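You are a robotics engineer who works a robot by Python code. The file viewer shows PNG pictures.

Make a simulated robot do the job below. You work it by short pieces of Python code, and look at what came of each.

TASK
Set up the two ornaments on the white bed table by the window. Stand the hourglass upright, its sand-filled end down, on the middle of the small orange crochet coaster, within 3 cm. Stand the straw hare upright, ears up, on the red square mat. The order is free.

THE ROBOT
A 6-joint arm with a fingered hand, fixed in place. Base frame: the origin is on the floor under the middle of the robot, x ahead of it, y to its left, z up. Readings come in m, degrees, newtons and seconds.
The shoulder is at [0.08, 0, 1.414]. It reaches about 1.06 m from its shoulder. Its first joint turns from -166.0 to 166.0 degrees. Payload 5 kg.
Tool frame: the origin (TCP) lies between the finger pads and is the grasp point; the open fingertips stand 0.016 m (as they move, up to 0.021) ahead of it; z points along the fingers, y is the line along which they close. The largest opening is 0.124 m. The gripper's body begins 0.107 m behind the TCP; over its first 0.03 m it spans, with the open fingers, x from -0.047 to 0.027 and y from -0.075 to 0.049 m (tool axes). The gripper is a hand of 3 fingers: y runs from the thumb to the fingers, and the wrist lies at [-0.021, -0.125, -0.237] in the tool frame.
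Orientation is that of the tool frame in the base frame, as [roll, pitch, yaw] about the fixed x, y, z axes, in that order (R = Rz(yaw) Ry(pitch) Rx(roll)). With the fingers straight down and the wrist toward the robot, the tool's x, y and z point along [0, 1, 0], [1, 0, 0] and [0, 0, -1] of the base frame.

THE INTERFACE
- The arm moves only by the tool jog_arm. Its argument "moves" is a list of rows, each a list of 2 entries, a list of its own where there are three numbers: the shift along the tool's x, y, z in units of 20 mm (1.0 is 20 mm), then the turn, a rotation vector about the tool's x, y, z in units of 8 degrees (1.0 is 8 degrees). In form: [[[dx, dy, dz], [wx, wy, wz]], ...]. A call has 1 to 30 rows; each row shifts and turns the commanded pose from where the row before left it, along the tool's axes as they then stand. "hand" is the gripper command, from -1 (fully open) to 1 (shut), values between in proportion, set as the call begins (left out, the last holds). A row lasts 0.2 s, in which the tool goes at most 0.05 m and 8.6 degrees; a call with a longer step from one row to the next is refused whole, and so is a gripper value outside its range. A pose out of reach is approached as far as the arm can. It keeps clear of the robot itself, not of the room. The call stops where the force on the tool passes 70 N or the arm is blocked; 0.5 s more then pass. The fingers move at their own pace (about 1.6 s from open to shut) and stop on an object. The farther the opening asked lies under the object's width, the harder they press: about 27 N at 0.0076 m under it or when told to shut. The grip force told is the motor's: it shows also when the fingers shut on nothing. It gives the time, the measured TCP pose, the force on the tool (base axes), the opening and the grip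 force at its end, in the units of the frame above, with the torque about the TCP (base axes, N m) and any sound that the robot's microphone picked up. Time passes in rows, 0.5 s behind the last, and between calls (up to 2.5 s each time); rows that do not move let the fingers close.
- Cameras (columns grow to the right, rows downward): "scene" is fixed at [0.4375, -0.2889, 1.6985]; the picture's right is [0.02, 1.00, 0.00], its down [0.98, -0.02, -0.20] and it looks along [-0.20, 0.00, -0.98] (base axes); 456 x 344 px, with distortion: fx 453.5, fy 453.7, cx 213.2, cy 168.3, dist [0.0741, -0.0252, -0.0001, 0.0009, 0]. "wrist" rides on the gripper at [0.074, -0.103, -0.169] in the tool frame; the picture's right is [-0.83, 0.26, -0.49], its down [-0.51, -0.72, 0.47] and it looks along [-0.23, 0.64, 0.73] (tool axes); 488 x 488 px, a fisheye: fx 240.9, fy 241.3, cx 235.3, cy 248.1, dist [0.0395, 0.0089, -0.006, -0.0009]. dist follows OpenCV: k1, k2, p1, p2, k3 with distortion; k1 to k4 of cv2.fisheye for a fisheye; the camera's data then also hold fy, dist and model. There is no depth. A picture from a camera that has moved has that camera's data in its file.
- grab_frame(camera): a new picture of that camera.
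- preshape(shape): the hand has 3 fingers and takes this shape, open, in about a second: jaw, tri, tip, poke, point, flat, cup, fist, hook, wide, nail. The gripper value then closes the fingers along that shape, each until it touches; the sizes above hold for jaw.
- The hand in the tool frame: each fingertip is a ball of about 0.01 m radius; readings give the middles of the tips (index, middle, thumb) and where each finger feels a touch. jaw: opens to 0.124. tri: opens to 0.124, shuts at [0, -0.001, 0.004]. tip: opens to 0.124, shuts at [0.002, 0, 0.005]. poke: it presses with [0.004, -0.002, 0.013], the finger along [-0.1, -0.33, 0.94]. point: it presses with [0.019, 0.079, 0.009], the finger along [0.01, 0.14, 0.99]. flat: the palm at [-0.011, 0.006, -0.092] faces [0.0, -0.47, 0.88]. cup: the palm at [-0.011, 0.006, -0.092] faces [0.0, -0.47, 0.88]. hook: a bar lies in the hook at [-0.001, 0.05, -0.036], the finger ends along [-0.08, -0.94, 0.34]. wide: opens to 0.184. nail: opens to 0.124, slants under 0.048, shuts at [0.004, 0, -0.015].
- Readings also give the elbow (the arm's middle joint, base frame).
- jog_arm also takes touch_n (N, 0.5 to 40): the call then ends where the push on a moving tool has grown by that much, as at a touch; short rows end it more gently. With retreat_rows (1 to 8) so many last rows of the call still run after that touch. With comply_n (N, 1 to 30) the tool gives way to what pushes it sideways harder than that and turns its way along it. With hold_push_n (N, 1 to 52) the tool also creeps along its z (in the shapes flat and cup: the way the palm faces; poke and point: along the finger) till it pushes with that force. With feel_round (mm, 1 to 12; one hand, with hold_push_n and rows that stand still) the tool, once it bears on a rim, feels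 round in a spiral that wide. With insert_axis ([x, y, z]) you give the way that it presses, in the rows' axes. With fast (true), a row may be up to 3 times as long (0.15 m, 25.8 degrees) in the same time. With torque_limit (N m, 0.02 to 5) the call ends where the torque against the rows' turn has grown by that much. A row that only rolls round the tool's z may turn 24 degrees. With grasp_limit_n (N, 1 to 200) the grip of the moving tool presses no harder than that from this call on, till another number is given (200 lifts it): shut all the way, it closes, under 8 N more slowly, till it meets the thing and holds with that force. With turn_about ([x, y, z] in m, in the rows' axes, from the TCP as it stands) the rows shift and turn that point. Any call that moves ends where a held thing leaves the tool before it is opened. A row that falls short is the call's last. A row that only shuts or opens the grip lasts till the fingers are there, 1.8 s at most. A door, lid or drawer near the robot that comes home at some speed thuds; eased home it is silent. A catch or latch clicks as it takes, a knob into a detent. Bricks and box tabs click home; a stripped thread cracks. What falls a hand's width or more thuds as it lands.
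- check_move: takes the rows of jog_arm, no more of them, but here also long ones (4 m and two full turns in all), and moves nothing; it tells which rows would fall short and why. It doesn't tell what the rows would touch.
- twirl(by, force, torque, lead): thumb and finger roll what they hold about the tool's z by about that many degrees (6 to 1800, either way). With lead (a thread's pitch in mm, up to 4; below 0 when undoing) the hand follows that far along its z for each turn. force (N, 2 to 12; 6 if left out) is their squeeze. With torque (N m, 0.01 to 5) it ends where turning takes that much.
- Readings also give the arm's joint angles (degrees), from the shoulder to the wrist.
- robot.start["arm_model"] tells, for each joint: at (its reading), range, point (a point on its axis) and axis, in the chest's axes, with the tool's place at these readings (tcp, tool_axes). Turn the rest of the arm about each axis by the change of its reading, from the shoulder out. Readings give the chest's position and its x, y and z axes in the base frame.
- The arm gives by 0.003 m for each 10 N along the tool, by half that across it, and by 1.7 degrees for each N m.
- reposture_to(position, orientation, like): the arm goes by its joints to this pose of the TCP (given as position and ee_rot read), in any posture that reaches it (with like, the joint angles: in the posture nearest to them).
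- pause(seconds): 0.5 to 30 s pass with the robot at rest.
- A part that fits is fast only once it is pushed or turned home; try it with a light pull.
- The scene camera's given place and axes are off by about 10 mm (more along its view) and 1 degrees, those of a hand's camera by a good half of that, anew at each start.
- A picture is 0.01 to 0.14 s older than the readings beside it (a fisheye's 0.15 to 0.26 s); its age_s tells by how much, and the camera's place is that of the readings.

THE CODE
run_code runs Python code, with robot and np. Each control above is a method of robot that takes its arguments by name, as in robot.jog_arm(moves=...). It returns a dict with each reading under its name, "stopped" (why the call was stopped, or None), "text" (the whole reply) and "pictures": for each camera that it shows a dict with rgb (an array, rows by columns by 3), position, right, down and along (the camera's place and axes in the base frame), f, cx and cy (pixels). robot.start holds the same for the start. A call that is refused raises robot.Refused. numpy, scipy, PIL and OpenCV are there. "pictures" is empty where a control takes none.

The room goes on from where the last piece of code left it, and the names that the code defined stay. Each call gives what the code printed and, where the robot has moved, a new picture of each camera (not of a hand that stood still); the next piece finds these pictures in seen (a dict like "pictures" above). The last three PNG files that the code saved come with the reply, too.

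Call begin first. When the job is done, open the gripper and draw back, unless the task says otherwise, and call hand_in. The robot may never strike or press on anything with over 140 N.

Request:
begin()

```text
The code runs in /workdir/runs/start0.
time_s: 0.0
position: [0.0524, -0.6177, 0.9091]
ee_rot: [-179.9, 0.1, 90.0]
ft_force: [-0.1, 0.6, 0.2]
torque: [-0.01, 0.02, 0.0]
gripper_width: 0.1237
finger_force: 0.1
shape: jaw
fingertips: [[0.0083, 0.0711, 0.0042], [-0.0155, 0.0725, 0.0049], [-0.0002, -0.0722, 0.002]]
joint angles: [103.3, 38.3, 0.0, 63.1, 37.8, -107.1, -93.7]
elbow: [0.0122, -0.281, 1.1122]
chest position: [-0.0015, 0.0002, 1.4145]
chest axes: [[1.0, 0.0, 0.0], [0.0, 1.0, 0.0001], [0.0, -0.0001, 1.0]]
at 0 s; pictures: scene, wrist
```

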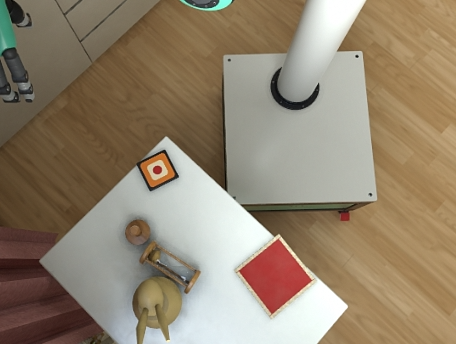

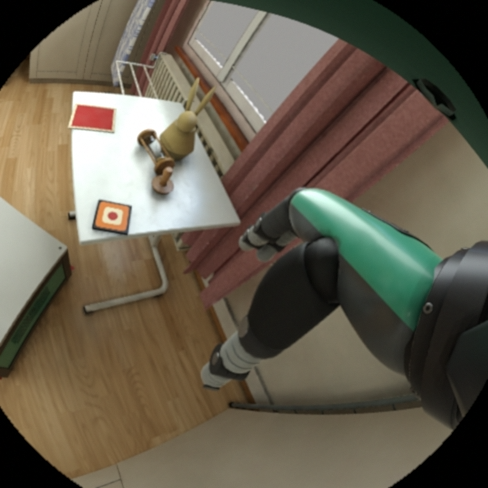

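```python
from PIL import Image
import cv2, json
s=robot.start
for k,v in s.items():
    if k!='pictures': print(k, v)
for k,p in s['pictures'].items():
    print(k,{a:b for a,b in p.items() if a!='rgb'})
im=Image.fromarray(s['pictures']['scene']['rgb'])
im.crop((30,120,360,344)).resize((1320,896),Image.BICUBIC).save('a.png')
im=Image.fromarray(s['pictures']['wrist']['rgb'])
im.crop((50,50,260,260)).resize((1050,1050),Image.BICUBIC).save('b.png')
```

```text
stopped None
text time_s: 0.0
position: [0.0524, -0.6177, 0.9091]
ee_rot: [-179.9, 0.1, 90.0]
ft_force: [-0.1, 0.6, 0.2]
torque: [-0.01, 0.02, 0.0]
gripper_width: 0.1237
finger_force: 0.1
shape: jaw
fingertips: [[0.0083, 0.0711, 0.0042], [-0.0155, 0.0725, 0.0049], [-0.0002, -0.0722, 0.002]]
joint angles: [103.3, 38.3, 0.0, 63.1, 37.8, -107.1, -93.7]
elbow: [0.0122, -0.281, 1.1122]
chest position: [-0.0015, 0.0002, 1.4145]
chest axes: [[1.0, 0.0, 0.0], [0.0, 1.0, 0.0001], [0.0, -0.0001, 1.0]]
time_s 0.0
position [0.0524, -0.6177, 0.9091]
ee_rot [-179.9, 0.1, 90.0]
ft_force [-0.1, 0.6, 0.2]
torque [-0.01, 0.02, 0.0]
gripper_width 0.1237
finger_force 0.1
shape jaw
fingertips [[0.0083, 0.0711, 0.0042], [-0.0155, 0.0725, 0.0049], [-0.0002, -0.0722, 0.002]]
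joint angles [103.3, 38.3, 0.0, 63.1, 37.8, -107.1, -93.7]
elbow [0.0122, -0.281, 1.1122]
chest position [-0.0015, 0.0002, 1.4145]
chest axes [[1.0, 0.0, 0.0], [0.0, 1.0, 0.0001], [0.0, -0.0001, 1.0]]
arm_model {'at': [103.3, 38.33, 0.0, 63.06, 37.78, -107.06, -93.68], 'range': [[-164.0, 164.0], [-66.0, 124.0], [0.0, 0.0], [2.0, 147.0], [-164.0, 164.0], [-115.0, 55.0], [-172.0, 172.0]], 'point': [[0.0801, 0.0001, 0.1069], [0.0801, 0.0001, 0.0002], [0.0623, -0.075, -0.0975], [0.0137, -0.2806, -0.3008], [-0.0147, -0.4006, -0.3163], [-0.0711, -0.6393, -0.2669], [-0.029, -0.6393, -0.3228]], 'axis': [[0.0, -0.0001, -1.0], [-0.9732, 0.2301, 0.0], [0.0, 0.0, 0.0], [-0.9732, 0.2301, 0.0], [-0.2256, -0.954, 0.1975], [-0.797, 0.0641, -0.6005], [0.6017, -0.0001, -0.7987]], 'slides': [False, False, False, False, False, False, False], 'tcp': [0.0537, -0.618, -0.5044], 'tool_axes': [[0.0, 1.0, -0.0001], [1.0, 0.0, -0.0001], [-0.0001, -0.0001, -1.0]]}
scene {'position': array([ 0.4375, -0.2889,  1.6985]), 'right': array([0.0169, 0.9999, 0.    ]), 'down': array([ 0.9789, -0.0165, -0.2035]), 'along': array([-0.2034,  0.0034, -0.9791]), 'f': 453.5, 'cx': 213.2, 'cy': 168.3, 'fy': 453.7, 'dist': array([ 0.0741, -0.0252, -0.0001,  0.0009,  0.    ]), 'model': 'radial', 'age_s': 0.032}
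wrist {'position': array([-0.0499, -0.5433,  1.0783]), 'right': array([ 0.2626, -0.8299,  0.4923]), 'down': array([-0.7219, -0.5075, -0.4704]), 'along': array([ 0.6402, -0.2318, -0.7324]), 'f': 240.9, 'cx': 235.3, 'cy': 248.1, 'fy': 241.3, 'dist': array([ 0.0395,  0.0089, -0.006 , -0.0009]), 'model': 'fisheye', 'age_s': 0.243}
at 0 s; pictures: a.png, b.png
```

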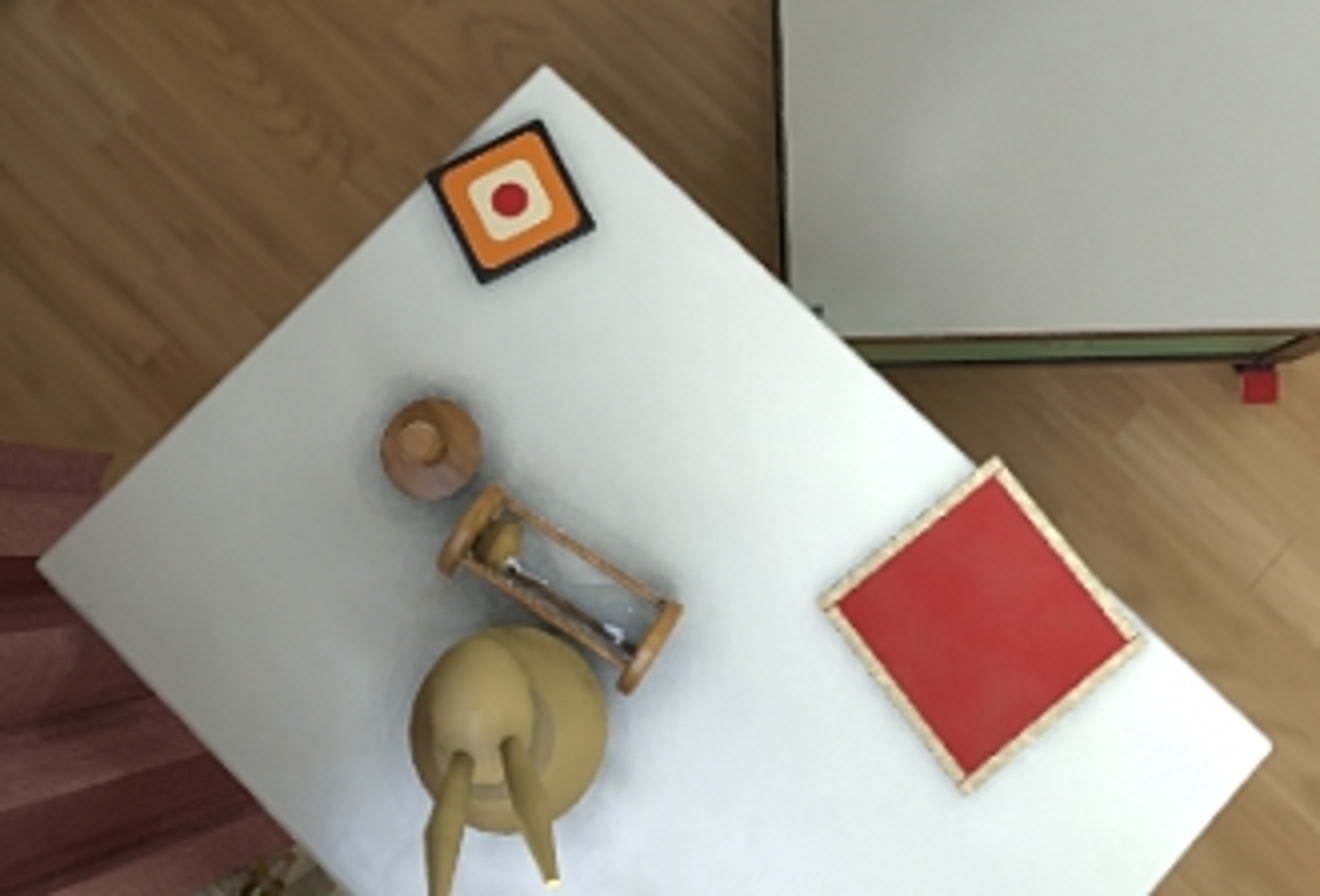

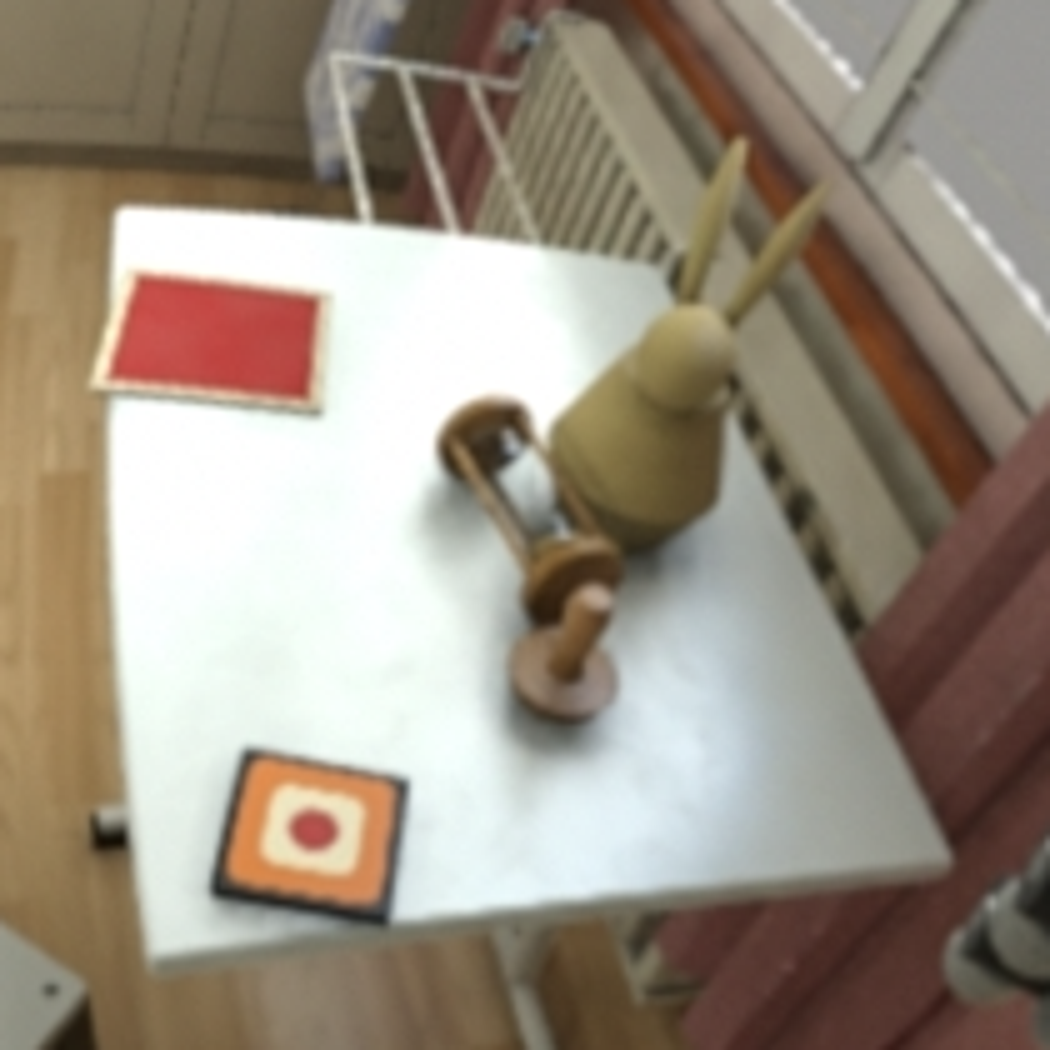

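```python
from scipy.spatial.transform import Rotation as Rot
np.set_printoptions(precision=4,suppress=True)
def KD(c):
    return np.array([[c['f'],0,c['cx']],[0,c.get('fy',c['f']),c['cy']],[0,0,1.]]), np.array(c['dist'],float)
def camR(c): return np.array([c['right'],c['down'],c['along']],float).T
def ray(c,u,v):
    K,D=KD(c); p=np.array([[[u,v]]],float)
    if c['model']=='fisheye':
        x=(u-K[0,2])/K[0,0]; y=(v-K[1,2])/K[1,1]; rd=np.hypot(x,y); th=rd
        for i in range(20): th=rd/(1+D[0]*th**2+D[1]*th**4+D[2]*th**6+D[3]*th**8)
        d=np.array([np.sin(th)*x/rd,np.sin(th)*y/rd,np.cos(th)])
    else:
        q=cv2.undistortPoints(p,K,D)[0,0]; d=np.array([q[0],q[1],1.])
    d=camR(c)@d
    return np.array(c['position'],float), d/np.linalg.norm(d)
def proj(c,P):
    K,D=KD(c); P=np.atleast_2d(P); q=(P-np.array(c['position']))@camR(c)
    if c['model']=='fisheye':
        r=np.hypot(q[:,0],q[:,1]); th=np.arctan2(r,q[:,2]); rd=th*(1+D[0]*th**2+D[1]*th**4+D[2]*th**6+D[3]*th**8)
        return np.c_[K[0,0]*rd*q[:,0]/r+K[0,2],K[1,1]*rd*q[:,1]/r+K[1,2]]
    return cv2.projectPoints(q.reshape(-1,1,3),np.zeros(3),np.zeros(3),K,D)[0].reshape(-1,2)
def tri(rays):
    A=np.zeros((3,3));b=np.zeros(3)
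    for o,d in rays:
        M=np.eye(3)-np.outer(d,d);A+=M;b+=M@o
    P=np.linalg.solve(A,b)
    return P,[round(float(np.linalg.norm(np.cross(P-o,d))),4) for o,d in rays]
def onz(c,u,v,z):
    o,d=ray(c,u,v); return o+d*(z-o[2])/d[2]
S0=s['pictures']['scene'];W0=s['pictures']['wrist']
def sa(X,Y): return (30+X/4-.5,120+Y/4-.5)
def wb(X,Y): return (50+X/5-.5,50+Y/5-.5)
F={'coaster':((510,200),(314,829)),'tc1':((545,65),(152,962)),'tc2':((38,567),(950,855)),'tc3':((1273,745),(118,208)),
'mat1':((998,456),(92,386)),'mat2':((820,604),(321,411)),'mat3':((966,796),(332,292)),'mat4':((1143,640),(130,270)),
'peg':((420,438),(595,598)),'earR':((553,884),(742,138)),'head':((480,690),(688,358)),
'hg_sand':((472,527),(572,585)),'hg_far':((652,648),(485,440))}
for k,(a,b) in F.items():
    print(k,*tri([ray(S0,*sa(*a)),ray(W0,*wb(*b))]))
```

```text
coaster [ 0.2202 -0.4119  0.6611] [0.0051, 0.0051]
tc1 [ 0.1365 -0.393   0.6539] [0.005, 0.005]
tc2 [ 0.4249 -0.6729  0.6445] [0.0076, 0.0076]
tc3 [0.533  0.0053 0.6478] [0.0001, 0.0001]
mat1 [ 0.3743 -0.1378  0.6566] [0.0008, 0.0008]
mat2 [ 0.4536 -0.2392  0.6518] [0.0026, 0.0026]
mat3 [ 0.5568 -0.1634  0.6518] [0.0014, 0.0014]
mat4 [ 0.4767 -0.0631  0.6532] [0.0004, 0.0004]
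peg [ 0.3624 -0.4525  0.718 ] [0.004, 0.004]
earR [ 0.5659 -0.3676  0.8591] [0.0027, 0.0027]
head [ 0.49   -0.4128  0.7728] [0.0022, 0.0022]
hg_sand [ 0.4082 -0.4291  0.6775] [0.0047, 0.0047]
hg_far [ 0.475  -0.3321  0.6749] [0.003, 0.003]
at 0 s; pictures: none, as the robot has not moved
```

```python
AM=s['arm_model']; CH=np.array(s['chest position'])
from scipy.optimize import least_squares
AT=np.array(AM['at']);PT=np.array(AM['point']);AX=np.array(AM['axis']);RG=np.array(AM['range'])
R0=np.array(AM['tool_axes']).T
def fk(q,pts=False):
    R=np.eye(3);t=np.zeros(3);P=[]
    for i in range(7):
        P.append(R@PT[i]+t+CH)
        if i==2: continue
        Ri=Rot.from_rotvec(AX[i]/np.linalg.norm(AX[i])*np.radians(q[i]-AT[i])).as_matrix()
        t=R@(PT[i]-Ri@PT[i])+t;R=R@Ri
    p=R@np.array(AM['tcp'])+t+CH
    if pts: return p,R@R0,np.array(P)
    return p,R@R0
IDX=[0,1,3,4,5,6]
def ik(p,R,q0):
    def f(x):
        q=np.zeros(7);q[IDX]=x;pp,RR=fk(q)
        return np.r_[pp-p,0.3*Rot.from_matrix(RR@R.T).as_rotvec()]
    x0=np.clip(np.array(q0,float)[IDX],RG[IDX,0]+1e-3,RG[IDX,1]-1e-3)
    r=least_squares(f,x0,bounds=(RG[IDX,0],RG[IDX,1]),x_scale=50,xtol=1e-10,ftol=1e-10,gtol=1e-12,max_nfev=100)
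    q=np.zeros(7);q[IDX]=r.x
    return q,np.linalg.norm(r.fun)
def ikall(p,R,n=24):
    rng=np.random.default_rng(0);out=[]
    for i in range(n):
        q0=RG[:,0]+rng.random(7)*(RG[:,1]-RG[:,0]); q0[0]=rng.uniform(-20,120)
        q,e=ik(p,R,q0)
        if e<1e-3 and not any(np.abs(q-o).max()<2 for o in out): out.append(q)
    return out
def eul(R): return Rot.from_matrix(R).as_euler('xyz',degrees=True)
def mat(e): return Rot.from_euler('xyz',e,degrees=True).as_matrix()
last=dict(s)
def cur(): return np.array(last['position'],float),mat(last['ee_rot'])
def rows_to(p0,Ra,p1,Rb,step=0.03,astep=6.0):
    rv=Rot.from_matrix(Ra.T@Rb).as_rotvec()
    n=max(1,int(np.ceil(max(np.linalg.norm(p1-p0)/step,np.degrees(np.linalg.norm(rv))/astep))))
    rows=[];R=Ra.copy()
    for i in range(n):
        d=R.T@((p1-p0)/n)
        rows.append([(d/0.02).tolist(),(np.degrees(rv)/n/8).tolist()])
        R=R@Rot.from_rotvec(rv/n).as_matrix()
    return rows
def show(r):
    print({k:r.get(k) for k in ['time_s','position','ee_rot','ft_force','torque','gripper_width','finger_force','joint angles','stopped']})
def jog(rows,**kw):
    global last
    for i in range(0,len(rows),30):
        r=robot.jog_arm(moves=rows[i:i+30],**kw);last=r
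        if r['stopped']: break
    return r
def goto(p1,Rb=None,step=0.03,astep=6.0,quiet=False,**kw):
    p0,Ra=cur()
    if Rb is None: Rb=Ra
    r=jog(rows_to(p0,Ra,np.array(p1,float),Rb,step,astep),**kw)
    if not quiet: show(r)
    return r
def pathik(p0,Ra,p1,Rb,q0,n=10,verbose=True):
    rv=Rot.from_matrix(Ra.T@Rb).as_rotvec();q=np.array(q0,float);worst=0
    for t in np.linspace(0,1,n+1)[1:]:
        q,e=ik(p0+(p1-p0)*t,Ra@Rot.from_rotvec(rv*t).as_matrix(),q);worst=max(worst,e)
        if verbose: print(round(t,2),q.round(0),round(e,4))
    return q,worst
def down(yaw):  # fingers down, tool y at azimuth yaw
    a=np.radians(yaw);y=np.array([np.cos(a),np.sin(a),0]);z=np.array([0,0,-1.]);return np.array([np.cross(y,z),y,z]).T
print(fk(s['joint angles'],True))
p0,Ra=cur()
for p,yaw in [((0.35,-0.42,0.98),0),((0.40,-0.40,0.98),-30),((0.45,-0.36,0.98),-45)]:
    print(p,yaw);pathik(p0,Ra,np.array(p),down(yaw),s['joint angles'],4)
    print(robot.check_move(moves=rows_to(p0,Ra,np.array(p),down(yaw)))['text'])
```

```text
(array([ 0.0523, -0.6175,  0.9101]), array([[-0.0008,  1.    ,  0.0002],
       [ 1.    ,  0.0008, -0.    ],
       [-0.    ,  0.0002, -1.    ]]), array([[ 0.0786,  0.0003,  1.5214],
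       [ 0.0786,  0.0003,  1.4147],
       [ 0.0608, -0.0748,  1.317 ],
       [ 0.0122, -0.2802,  1.1135],
       [-0.0162, -0.4002,  1.0981],
       [-0.0726, -0.6389,  1.1475],
       [-0.0304, -0.6389,  1.0916]]))
(0.35, -0.42, 0.98) 0
0.25 [  97.   29.    0.   82.   40. -111.  -83.] 0.0
0.5 [  90.   23.    0.   95.   40. -112.  -73.] 0.0
0.75 [  82.   18.    0.  105.   40. -111.  -63.] 0.0
1.0 [  72.   15.    0.  112.   37. -110.  -53.] 0.0
every row is in reach
fingertips at the last pose, as now bent (base frame): [[0.422, -0.412, 0.977], [0.423, -0.437, 0.976], [0.279, -0.421, 0.979]]
(0.4, -0.4, 0.98) -30
0.25 [  97.   26.    0.   87.   39. -107.  -75.] 0.0
0.5 [  87.   17.    0.  103.   36. -104.  -58.] 0.0
0.75 [  75.   11.    0.  115.   29. -100.  -41.] 0.0
1.0 [ 60.   9.   0. 121.  18. -97. -23.] 0.0
every row is in reach
fingertips at the last pose, as now bent (base frame): [[0.467, -0.428, 0.977], [0.455, -0.45, 0.976], [0.338, -0.364, 0.979]]
(0.45, -0.36, 0.98) -45
0.25 [  96.   23.    0.   91.   38. -106.  -71.] 0.0
0.5 [  84.   13.    0.  109.   32. -101.  -49.] 0.0
0.75 [ 67.   7.   0. 121.  19. -95. -26.] 0.0
1.0 [ 47.   7.   0. 124.   1. -94.  -1.] 0.0
every row is in reach
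fingertips at the last pose, as now bent (base frame): [[0.508, -0.404, 0.977], [0.491, -0.423, 0.976], [0.4, -0.31, 0.979]]
at 0 s; pictures: scene, wrist
```

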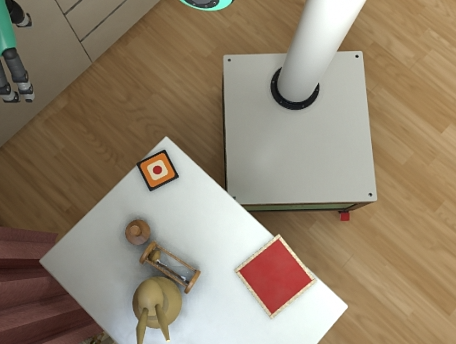

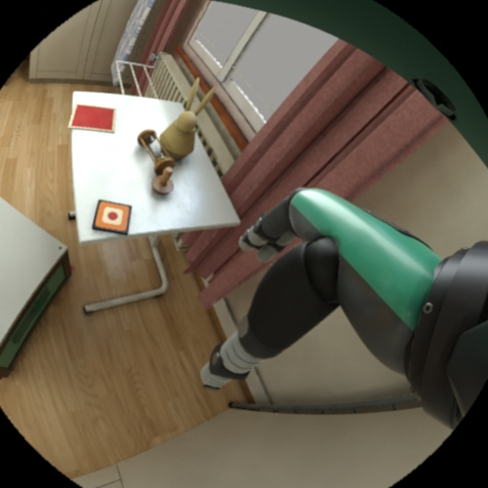

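```python
VIEWS={'S0':S0,'W0':W0}
r=goto((0.27,-0.48,0.84),down(0))
def crop(c,box,sc,name):
    Image.fromarray(c['rgb']).crop(box).resize((int((box[2]-box[0])*sc),int((box[3]-box[1])*sc)),Image.BICUBIC).save(name)
def grab(cam,key=None):
    c=robot.grab_frame(camera=cam)['pictures'][cam]
    if key: VIEWS[key]=c
    return c
W1=grab('wrist','W1');S1=grab('scene','S1')
crop(W1,(80,60,330,310),4,'a.png')
```

```text
{'time_s': 2.3, 'position': [0.2716, -0.478, 0.8401], 'ee_rot': [-179.8, 0.0, 90.0], 'ft_force': [-0.9, -0.4, 1.0], 'torque': [-0.02, -0.02, 0.03], 'gripper_width': 0.124, 'finger_force': 0.1, 'joint angles': [82.4, 14.0, 0.0, 91.0, 36.8, -97.5, -75.0], 'stopped': None}
at 2 s; pictures: scene, wrist, a.png
```

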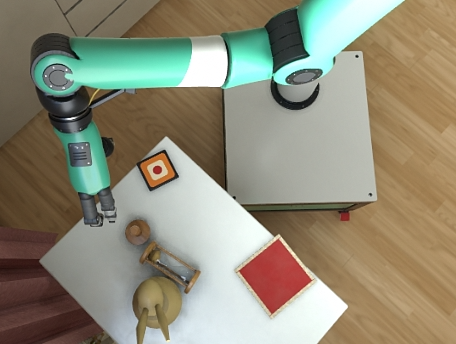

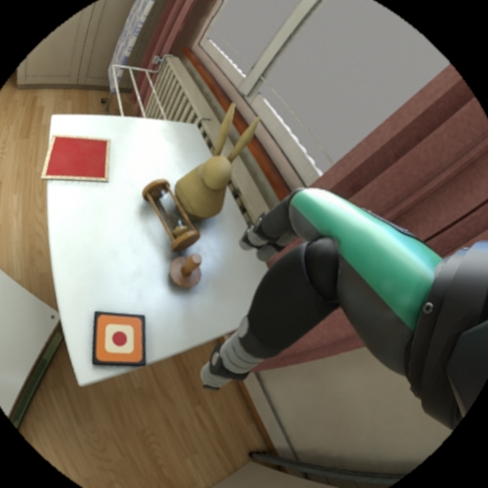

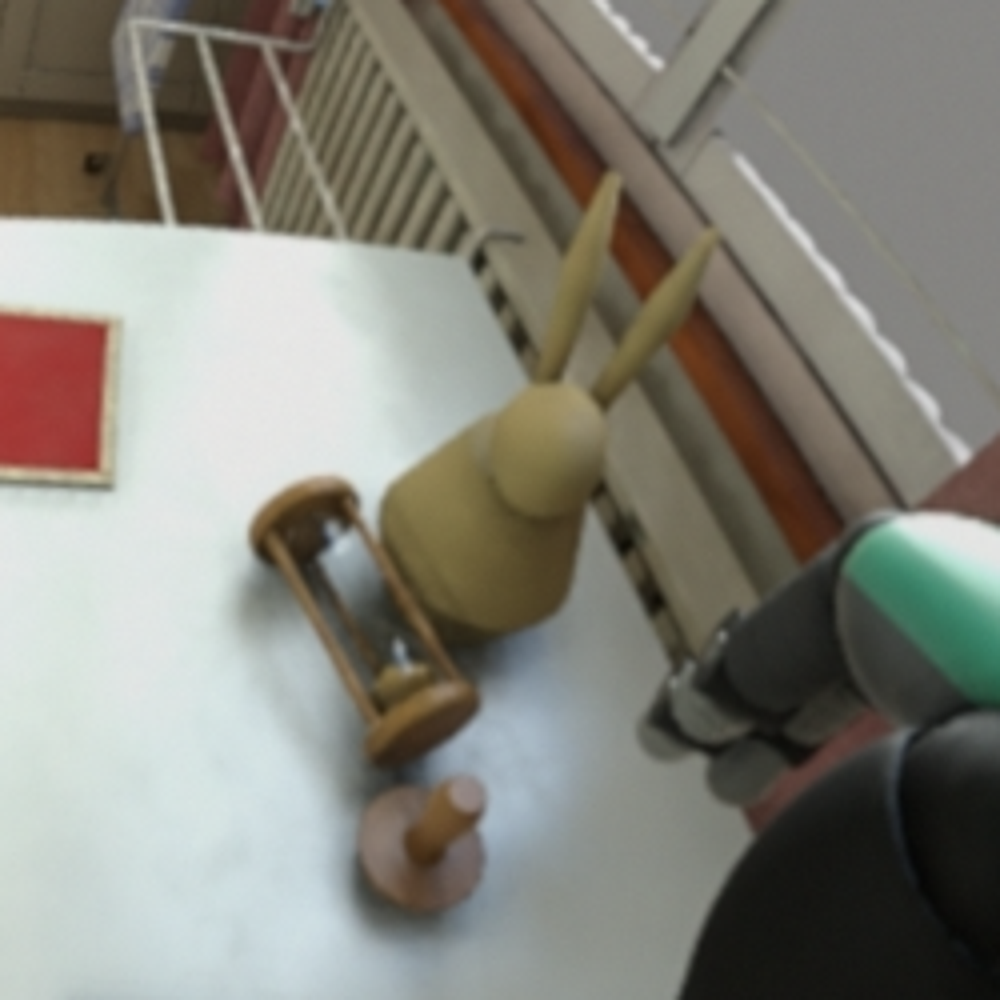

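```python
p0,Ra=cur()
for p,yaw in [((0.33,-0.36,0.86),-20),((0.40,-0.25,0.84),-60)]:
    print(robot.check_move(moves=rows_to(p0,Ra,np.array(p),down(yaw)))['text'])
r=goto((0.33,-0.36,0.86),down(-20))
robot.pause(seconds=0.5)
W2=grab('wrist','W2');S2=grab('scene','S2')
Image.fromarray(W2['rgb']).resize((976,976),Image.BICUBIC).save('a.png')
r=goto((0.40,-0.27,0.80),down(-70))
robot.pause(seconds=0.5)
W3=grab('wrist','W3');S3=grab('scene','S3')
Image.fromarray(W3['rgb']).resize((976,976),Image.BICUBIC).save('b.png')
```

```text
every row is in reach
fingertips at the last pose, as now bent (base frame): [[0.4, -0.378, 0.857], [0.392, -0.402, 0.856], [0.262, -0.338, 0.859]]
every row is in reach
fingertips at the last pose, as now bent (base frame): [[0.443, -0.309, 0.838], [0.422, -0.323, 0.836], [0.364, -0.19, 0.839]]
{'time_s': 3.8, 'position': [0.3296, -0.362, 0.8604], 'ee_rot': [-180.0, -0.2, 69.7], 'ft_force': [0.1, -0.1, 0.3], 'torque': [-0.02, -0.01, -0.01], 'gripper_width': 0.124, 'finger_force': 0.0, 'joint angles': [69.8, -4.6, 0.0, 116.7, 27.4, -86.5, -45.0], 'stopped': None}
{'time_s': 6.6, 'position': [0.4016, -0.2703, 0.8017], 'ee_rot': [179.3, 0.1, 20.1], 'ft_force': [-0.8, 0.2, 0.1], 'torque': [0.0, 0.03, 0.0], 'gripper_width': 0.1241, 'finger_force': 0.2, 'joint angles': [31.6, -14.6, 0.0, 116.3, -23.5, -72.1, 39.5], 'stopped': None}
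at 7 s; pictures: scene, wrist, a.png, b.png
```

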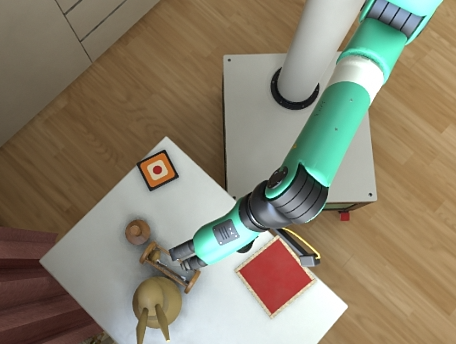

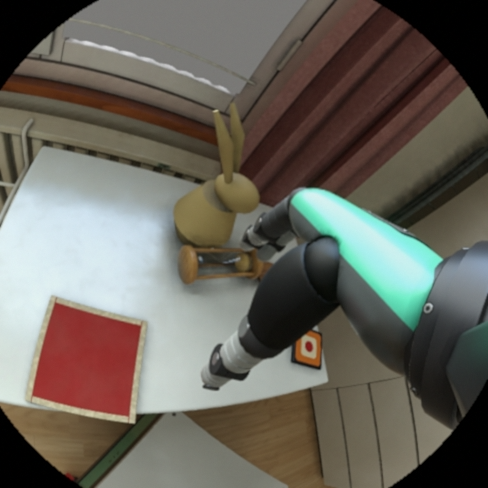

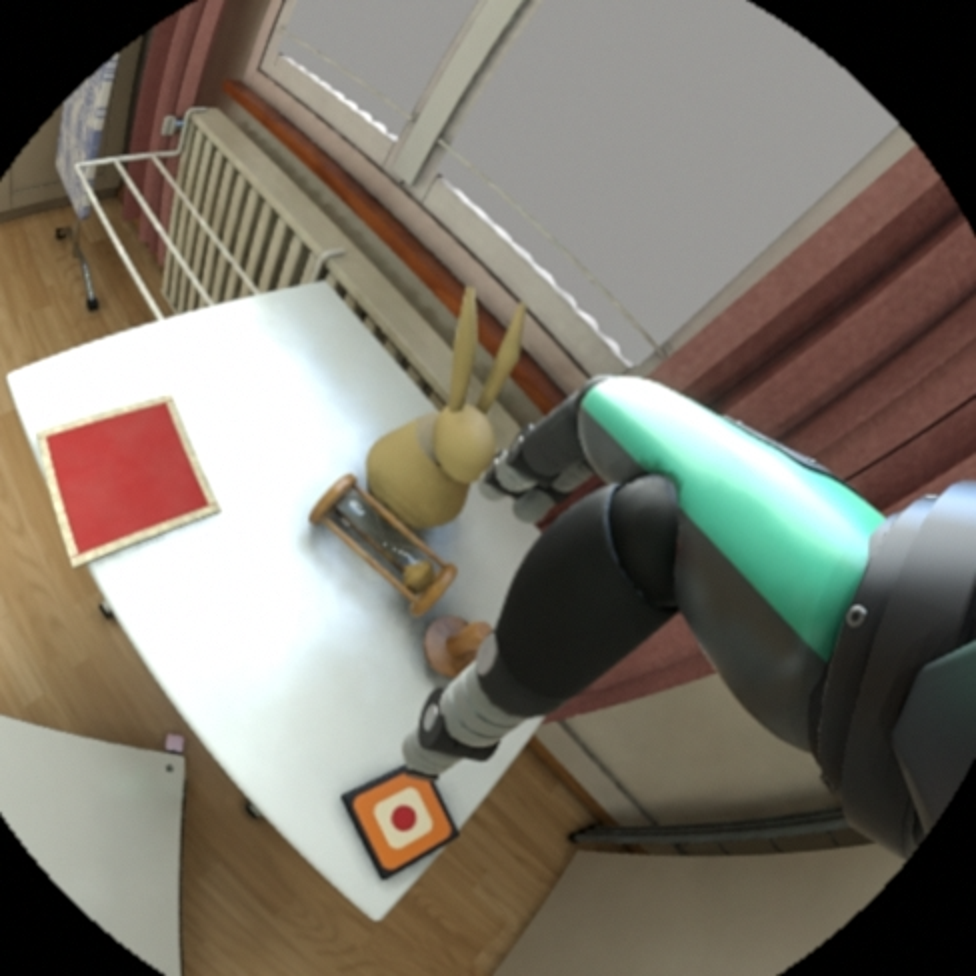

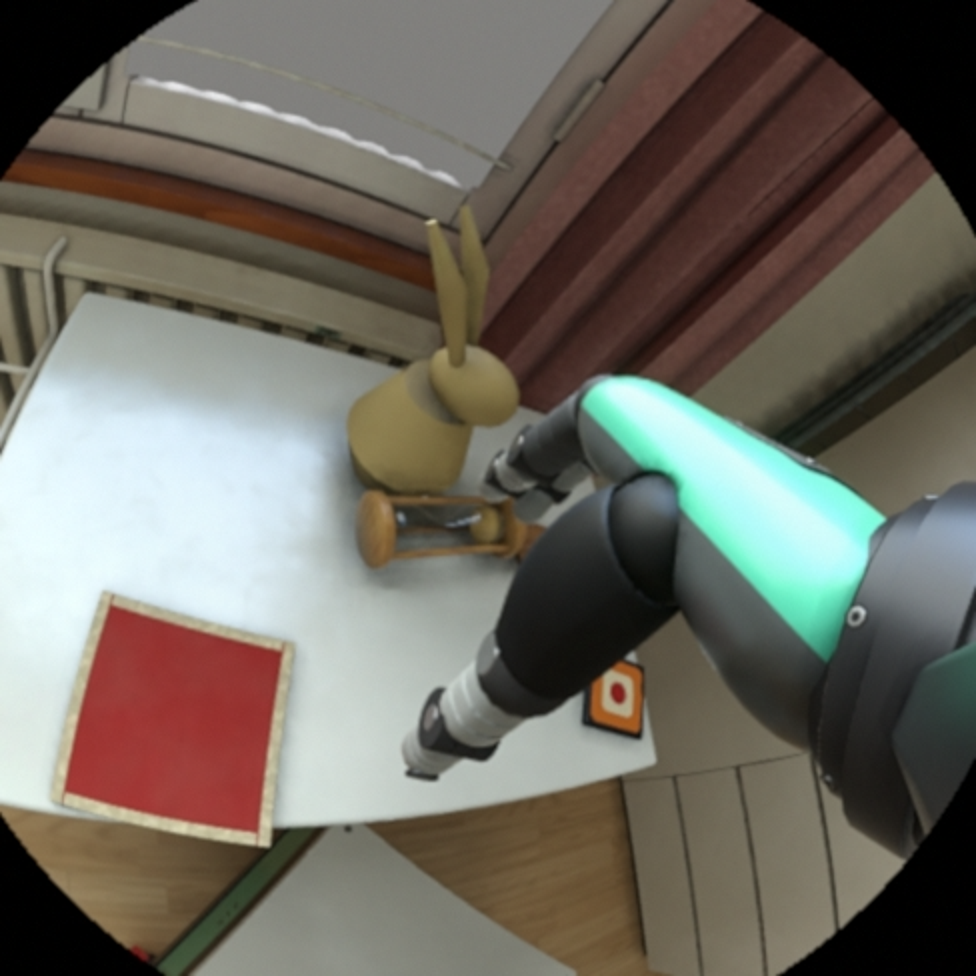

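```python
def redmask(c,sc=4):
    im=cv2.resize(c['rgb'],None,fx=sc,fy=sc,interpolation=cv2.INTER_CUBIC).astype(float)
    r,g,b=im[...,0],im[...,1],im[...,2]
    return ((r>g*1.9)&(r>b*1.7)&(r>100)&(np.abs(g-b)<28)).astype(np.uint8)
def dotc(c,P):
    uv=proj(c,P)[0];m=redmask(c);n,l,st,ce=cv2.connectedComponentsWithStats(m)
    ce=(ce+.5)/4-.5;d=np.linalg.norm(ce-uv,axis=1)+(st[:,4]<60)*1e3;d[0]=1e3;i=d.argmin()
    return ce[i] if d[i]<12 else None
def matcorners(c,z=0.653):
    uv=proj(c,[0.465,-0.15,0.653])[0];m=redmask(c);n,l,st,ce=cv2.connectedComponentsWithStats(m)
    i=l[int(uv[1]*4),int(uv[0]*4)]
    if i==0: return None
    cn=max(cv2.findContours((l==i).astype(np.uint8),cv2.RETR_EXTERNAL,cv2.CHAIN_APPROX_NONE)[0],key=len)[:,0,:]
    P=np.array([onz(c,*((p+.5)/4-.5),z) for p in cn[::3]])[:,:2]
    ce=P.mean(0);g=np.array([[0.3743,-0.1378],[0.4536,-0.2392],[0.5568,-0.1634],[0.4767,-0.0631]]);g=(g-g.mean(0))*0.87+ce
    for it in range(3):
        L=[]
        for k in range(4):
            a,b=g[k],g[(k+1)%4];t=(b-a)/np.linalg.norm(b-a);nn=np.array([-t[1],t[0]]);u=(P-a)@t/np.linalg.norm(b-a)
            Q=P[(np.abs((P-a)@nn)<0.008)&(u>.12)&(u<.88)];m0=Q.mean(0);v=np.linalg.svd(Q-m0)[2][1];L.append((v,v@m0))
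        g=np.array([np.linalg.solve([L[k-1][0],L[k][0]],[L[k-1][1],L[k][1]]) for k in range(4)])
    return proj(c,np.c_[g,np.full(4,z)])
OBS=[]
for k in ['S0','W0','W1','W2','W3']:
    c=VIEWS[k];d=dotc(c,[0.2202,-0.4119,0.655]);mc=matcorners(c)
    print(k,d,None if mc is None else mc.round(1).tolist())
    if d is not None: OBS.append((k,'dot',d,1.))
    if mc is not None:
        for i in range(4): OBS.append((k,'m%d'%i,mc[i],1.))
h=lambda X,Y:(X/2-.5,Y/2-.5)
w1=lambda X,Y:(80+X/4-.5,60+Y/4-.5)
man=[('S0','tc1',sa(545,64)),('S0','tc2',sa(37,567)),('S0','tc3',sa(1274,745)),('S0','earR',sa(553,884)),('S0','peg',sa(420,438)),
('W0','tc1',wb(150,962)),('W0','tc2',wb(952,855)),('W0','tc3',wb(117,207)),('W0','earR',wb(741,140)),('W0','earL',wb(825,187)),('W0','peg',wb(595,598)),
('W1','earR',w1(612,176)),('W1','earL',w1(712,233)),('W1','peg',w1(465,797)),('W1','tc4',w1(466,255)),
('W2','earR',h(470,289)),('W2','earL',h(522,307)),('W2','tc1',h(378,921)),('W2','tc3',h(7,376)),('W2','tc4',h(326,281)),
('W3','earR',h(432,223)),('W3','earL',h(466,210)),('W3','tc1',h(656,763)),('W3','tc4',h(86,292))]
for k,n,uv in man: OBS.append((k,n,np.array(uv),0.6))
def corr(c,x):
    R=camR(c);d=dict(c);R2=R@Rot.from_rotvec(x[3:6]).as_matrix()
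    d['position']=np.array(c['position'])+R@x[:3];d['right'],d['down'],d['along']=R2.T
    return d
def bundle():
    names=sorted(set(o[1] for o in OBS))
    P0=[tri([ray(VIEWS[k],*uv) for k,n,uv,w in OBS if n==nm])[0] for nm in names]
    def f(x):
        cs={k:corr(VIEWS[k],x[:6] if k[0]=='S' else x[6:12]) for k in set(o[0] for o in OBS)}
        P=x[12:].reshape(-1,3)
        res=[(proj(cs[k],P[names.index(n)])[0]-uv)*w/0.5 for k,n,uv,w in OBS]
        return np.r_[np.concatenate(res),x[:3]/0.01,x[3:6]/0.015,x[6:9]/0.005,x[9:12]/0.009]
    r=least_squares(f,np.r_[np.zeros(12),np.ravel(P0)],loss='soft_l1')
    print('rms',np.sqrt(np.mean(r.fun**2)),r.x[:12])
    PP=dict(zip(names,r.x[12:].reshape(-1,3)))
    for n in names: print(n,PP[n])
    return r.x[:6],r.x[6:12],PP,r
XS,XW,PP,rr=bundle()
def C(k):
    c=VIEWS[k] if isinstance(k,str) else k
    return corr(c,XW if c['model']=='fisheye' else XS)
```

```text
S0 [156.9555 169.5027] [[277.9, 239.0], [238.8, 270.4], [271.5, 313.1], [311.1, 280.1]]
W0 [112.2363 215.6174] [[72.2, 124.5], [110.6, 128.6], [112.1, 109.9], [77.8, 105.3]]
W1 [119.1252 338.3499] [[46.6, 173.7], [103.5, 176.6], [105.4, 141.4], [55.8, 137.1]]
W2 [201.4654 408.6383] [[39.6, 275.5], [102.7, 251.7], [81.9, 202.1], [23.6, 218.4]]
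W3 [308.5288 346.1202] [[127.8, 414.9], [140.0, 326.0], [55.2, 303.0], [32.4, 394.6]]
rms 1.0557250210981814 [ 0.0016 -0.0005  0.0224  0.0014  0.0107  0.0103 -0.0006  0.0016 -0.0055
  0.0108 -0.003   0.007 ]
dot [ 0.2199 -0.4003  0.6634]
earL [ 0.5645 -0.4083  0.8668]
earR [ 0.5544 -0.3607  0.868 ]
m0 [ 0.3847 -0.1353  0.6702]
m1 [ 0.4486 -0.2225  0.6694]
m2 [ 0.5375 -0.1582  0.6655]
m3 [ 0.4725 -0.0701  0.6673]
peg [ 0.3591 -0.4408  0.7274]
tc1 [ 0.1367 -0.3813  0.6525]
tc2 [ 0.4149 -0.6579  0.6564]
tc3 [0.5267 0.0051 0.6625]
tc4 [ 0.7986 -0.2716  0.6673]
at 7 s; pictures: none, as the robot has not moved
```

```python
VX={}
def bundle(verbose=True):
    names=sorted(set(o[1] for o in OBS));vs=sorted(set(o[0] for o in OBS if o[0][0]=='W'));nv=len(vs)
    P0=[tri([ray(VIEWS[k],*uv) for k,n,uv,w in OBS if n==nm])[0] for nm in names]
    def un(x): return x[:6],x[6:12],x[12:12+6*nv].reshape(-1,6),x[12+6*nv:].reshape(-1,3)
    def f(x):
        xs,xw,xv,P=un(x)
        cs={k:corr(VIEWS[k],xs if k[0]=='S' else xw+xv[vs.index(k)]) for k in set(o[0] for o in OBS)}
        res=[(proj(cs[k],P[names.index(n)])[0]-uv)*w/0.4 for k,n,uv,w in OBS]
        zm=np.array([P[names.index('m%d'%i),2] for i in range(4)]);zt=np.array([P[names.index('tc%d'%i),2] for i in range(1,5)])
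        return np.r_[np.concatenate(res),xs[:3]/np.array([.008,.008,.015]),xs[3:]/0.015,xw[:3]/0.005,xw[3:]/0.009,(xv[:,:3]/0.0007).ravel(),(xv[:,3:]/0.002).ravel(),(zm-zm.mean())/0.0003,(zt-zt.mean())/0.002,(zm.mean()-zt.mean()-0.003)/0.002,(P[names.index('dot'),2]-zm.mean())/0.002]
    r=least_squares(f,np.r_[np.zeros(12+6*nv),np.ravel(P0)],loss='soft_l1')
    xs,xw,xv,P=un(r.x)
    print('rms',np.sqrt(np.mean(r.fun**2)),xs,xw);print(dict(zip(vs,xv.round(4).tolist())))
    PP=dict(zip(names,P))
    for n in names: print(n,PP[n])
    if verbose:
        for i,o in enumerate(OBS):
            e=r.fun[2*i:2*i+2]*0.4/o[3]
            if np.abs(e).max()>0.7: print(o[0],o[1],e.round(1))
    VX.update(dict(zip(vs,xv)))
    return xs,xw,PP,r
XS,XW,PP,rr=bundle()
def C(k):
    c=VIEWS[k] if isinstance(k,str) else k
    if c['model']!='fisheye': return corr(c,XS)
    return corr(c,XW+(VX.get(k,0) if isinstance(k,str) else 0))
```

```text
rms 0.768266439474473 [ 0.0033 -0.0008  0.0085  0.0052  0.0127  0.0096] [-0.0033  0.0039 -0.0126  0.0107  0.0001  0.0033]
{'W0': [-0.0001, -0.0003, 0.0003, 0.0004, 0.0005, -0.0003], 'W1': [0.0004, 0.0017, -0.0006, -0.0015, -0.0003, -0.0005], 'W2': [-0.0002, -0.0011, -0.0002, 0.0035, -0.0009, 0.0007], 'W3': [-0.0002, 0.0003, 0.0003, -0.0006, 0.0007, 0.0003]}
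dot [ 0.2153 -0.3984  0.6622]
earL [ 0.5667 -0.4061  0.8671]
earR [ 0.5563 -0.3579  0.868 ]
m0 [ 0.3823 -0.1284  0.6633]
m1 [ 0.4479 -0.2176  0.6633]
m2 [ 0.5375 -0.1519  0.663 ]
m3 [ 0.4719 -0.0621  0.6631]
peg [ 0.3556 -0.4404  0.7245]
tc1 [ 0.1317 -0.3786  0.6532]
tc2 [ 0.4133 -0.658   0.6572]
tc3 [0.5271 0.0145 0.6581]
tc4 [ 0.8081 -0.2678  0.6597]
W0 m0 [-0.5  0.9]
W0 m1 [0.5 0.9]
W0 m2 [ 0.9 -0.7]
W0 tc3 [0.3 0.7]
W1 tc4 [0.1 0.7]
at 7 s; pictures: none, as the robot has not moved
```

```python
from PIL import ImageDraw
def overlay(c,box,sc,curves=[],pts=[]):
    im=Image.fromarray(c['rgb']).crop(box).resize((int((box[2]-box[0])*sc),int((box[3]-box[1])*sc)),Image.BICUBIC);d=ImageDraw.Draw(im)
    T=lambda P:(proj(c,P)+.5-np.array(box[:2]))*sc
    for P,col in curves: d.line([tuple(x) for x in T(P)],fill=col,width=1)
    for P,col in pts:
        for x in T(P): d.ellipse([x[0]-2,x[1]-2,x[0]+2,x[1]+2],fill=col)
    return im
def circ(ce,n,r,N=40):
    n=np.array(n,float);n/=np.linalg.norm(n);a=np.cross(n,[0.13,0.21,0.97] if abs(n[2])<.9 else [1,0,0]);a/=np.linalg.norm(a);b=np.cross(n,a);t=np.linspace(0,2*np.pi,N)
    return np.array(ce)+r*(np.outer(np.cos(t),a)+np.outer(np.sin(t),b))
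def ball(c,P,r): return circ(P,np.array(P)-c['position'],r)
def tile(ims,name,cols=2):
    w=max(i.width for i in ims);hh=max(i.height for i in ims);n=len(ims);o=Image.new('RGB',(w*cols,hh*((n+cols-1)//cols)))
    for k,i in enumerate(ims): o.paste(i,((k%cols)*w,(k//cols)*hh))
    o.save(name)
r=robot.pause(seconds=0.5);last=r;p,R=cur();tips=p+np.array(r['fingertips'])@R.T
c=C('W3');cs=C('S3')
tile([overlay(c,(190,200,310,400),4,[(ball(c,t,0.01),'red') for t in tips]+[(ball(VIEWS['W3'],t,0.01),'blue') for t in tips]),overlay(cs,(150,210,250,310),7,[(ball(cs,t,0.01),'red') for t in tips]+[(ball(VIEWS['S3'],t,0.01),'blue') for t in tips])],'a.png')
tile([overlay(C('S0'),(115,205,215,344),5),overlay(C('W1'),(135,95,275,295),4),overlay(C('W2'),(145,135,285,335),4),overlay(C('W3'),(160,95,300,295),4)],'b.png')
```

```text
at 8 s; pictures: scene, wrist, a.png, b.png
```

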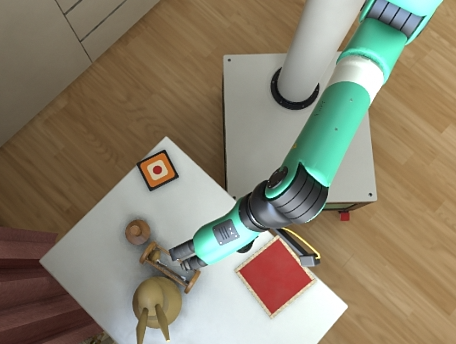

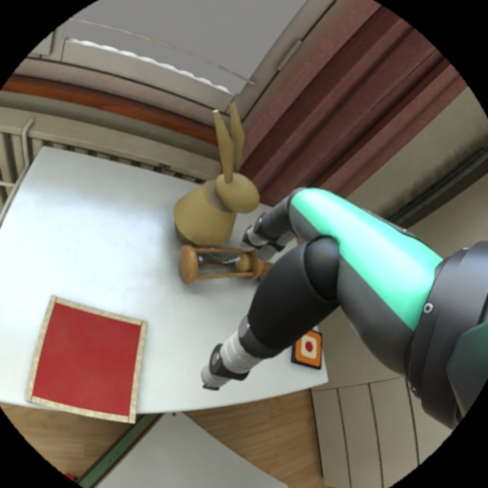

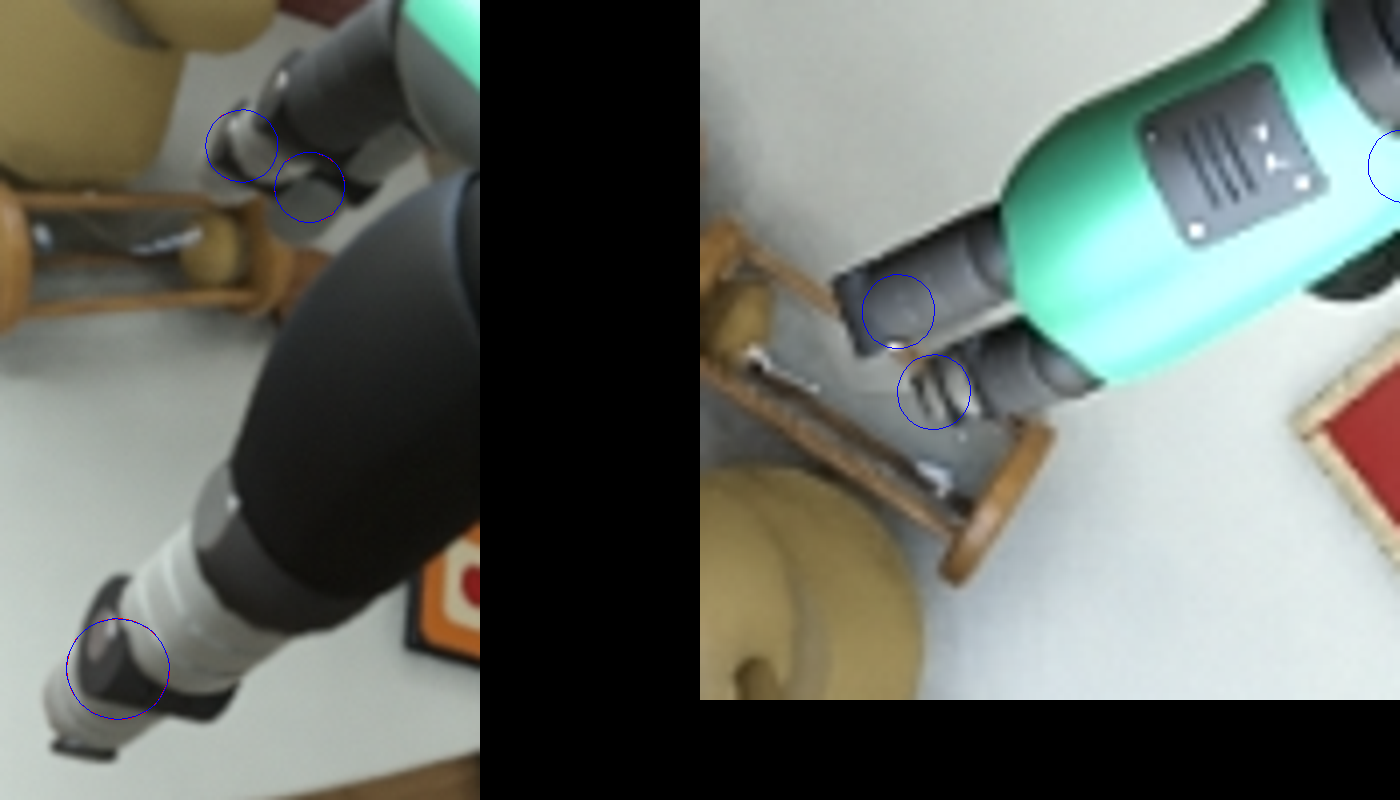

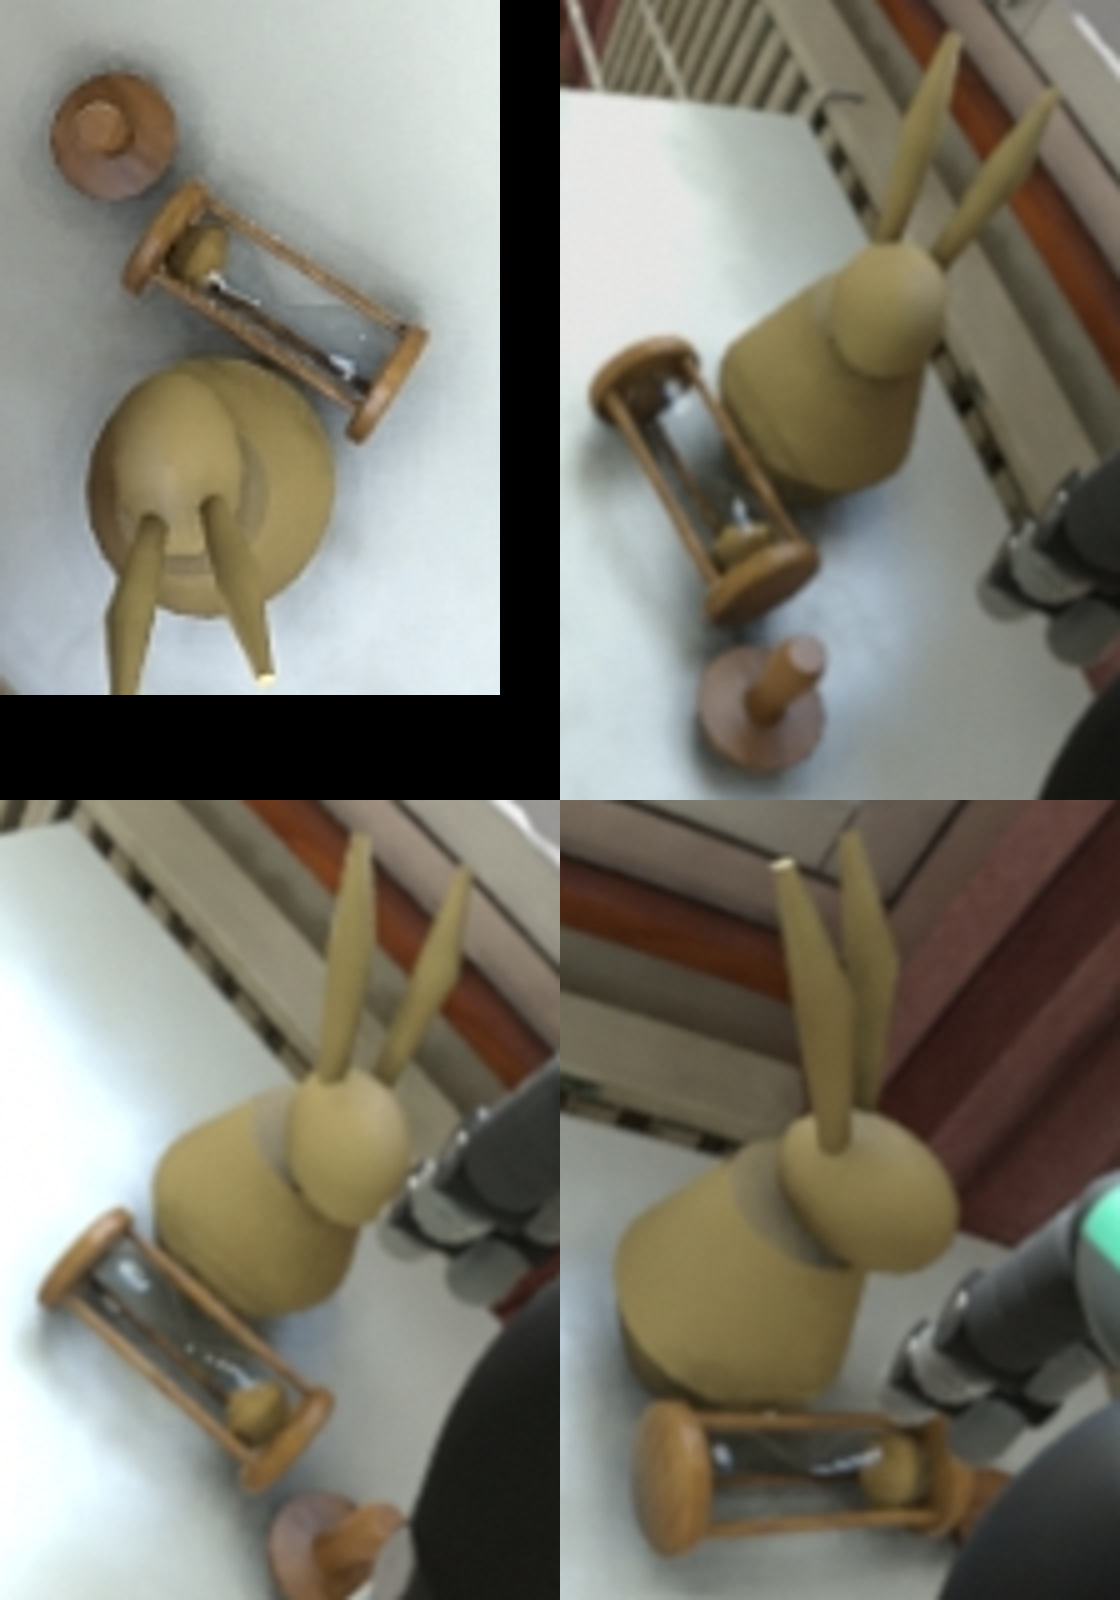

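```python
c0=VIEWS['W3']
tile([overlay(c0,(190,200,310,400),4,[(ball(c0,t,0.01),'red') for t in tips]),overlay(VIEWS['S3'],(150,210,250,310),7,[(ball(VIEWS['S3'],t,0.01),'red') for t in tips])],'a.png')
print(r['fingertips'],r['text'])
```

```text
[[0.0083, 0.0711, 0.0042], [-0.0155, 0.0725, 0.0049], [-0.0002, -0.0722, 0.002]] time_s: 7.6
position: [0.4014, -0.2703, 0.8016]
ee_rot: [179.5, 0.1, 20.2]
ft_force: [0.8, 0.5, -0.3]
mean force: [-0.15, 0.12, -0.15]
torque: [0.02, -0.02, 0.0]
gripper_width: 0.1241
finger_force: 0.0
shape: jaw
fingertips: [[0.0083, 0.0711, 0.0042], [-0.0155, 0.0725, 0.0049], [-0.0002, -0.0722, 0.002]]
joint angles: [31.8, -14.6, 0.0, 116.3, -23.2, -72.1, 39.2]
elbow: [0.0201, 0.0349, 1.0033]
chest position: [-0.0014, 0.0003, 1.4145]
chest axes: [[1.0, 0.0, 0.0], [0.0, 1.0, 0.0], [0.0, 0.0, 1.0]]
at 8 s; pictures: a.png
```

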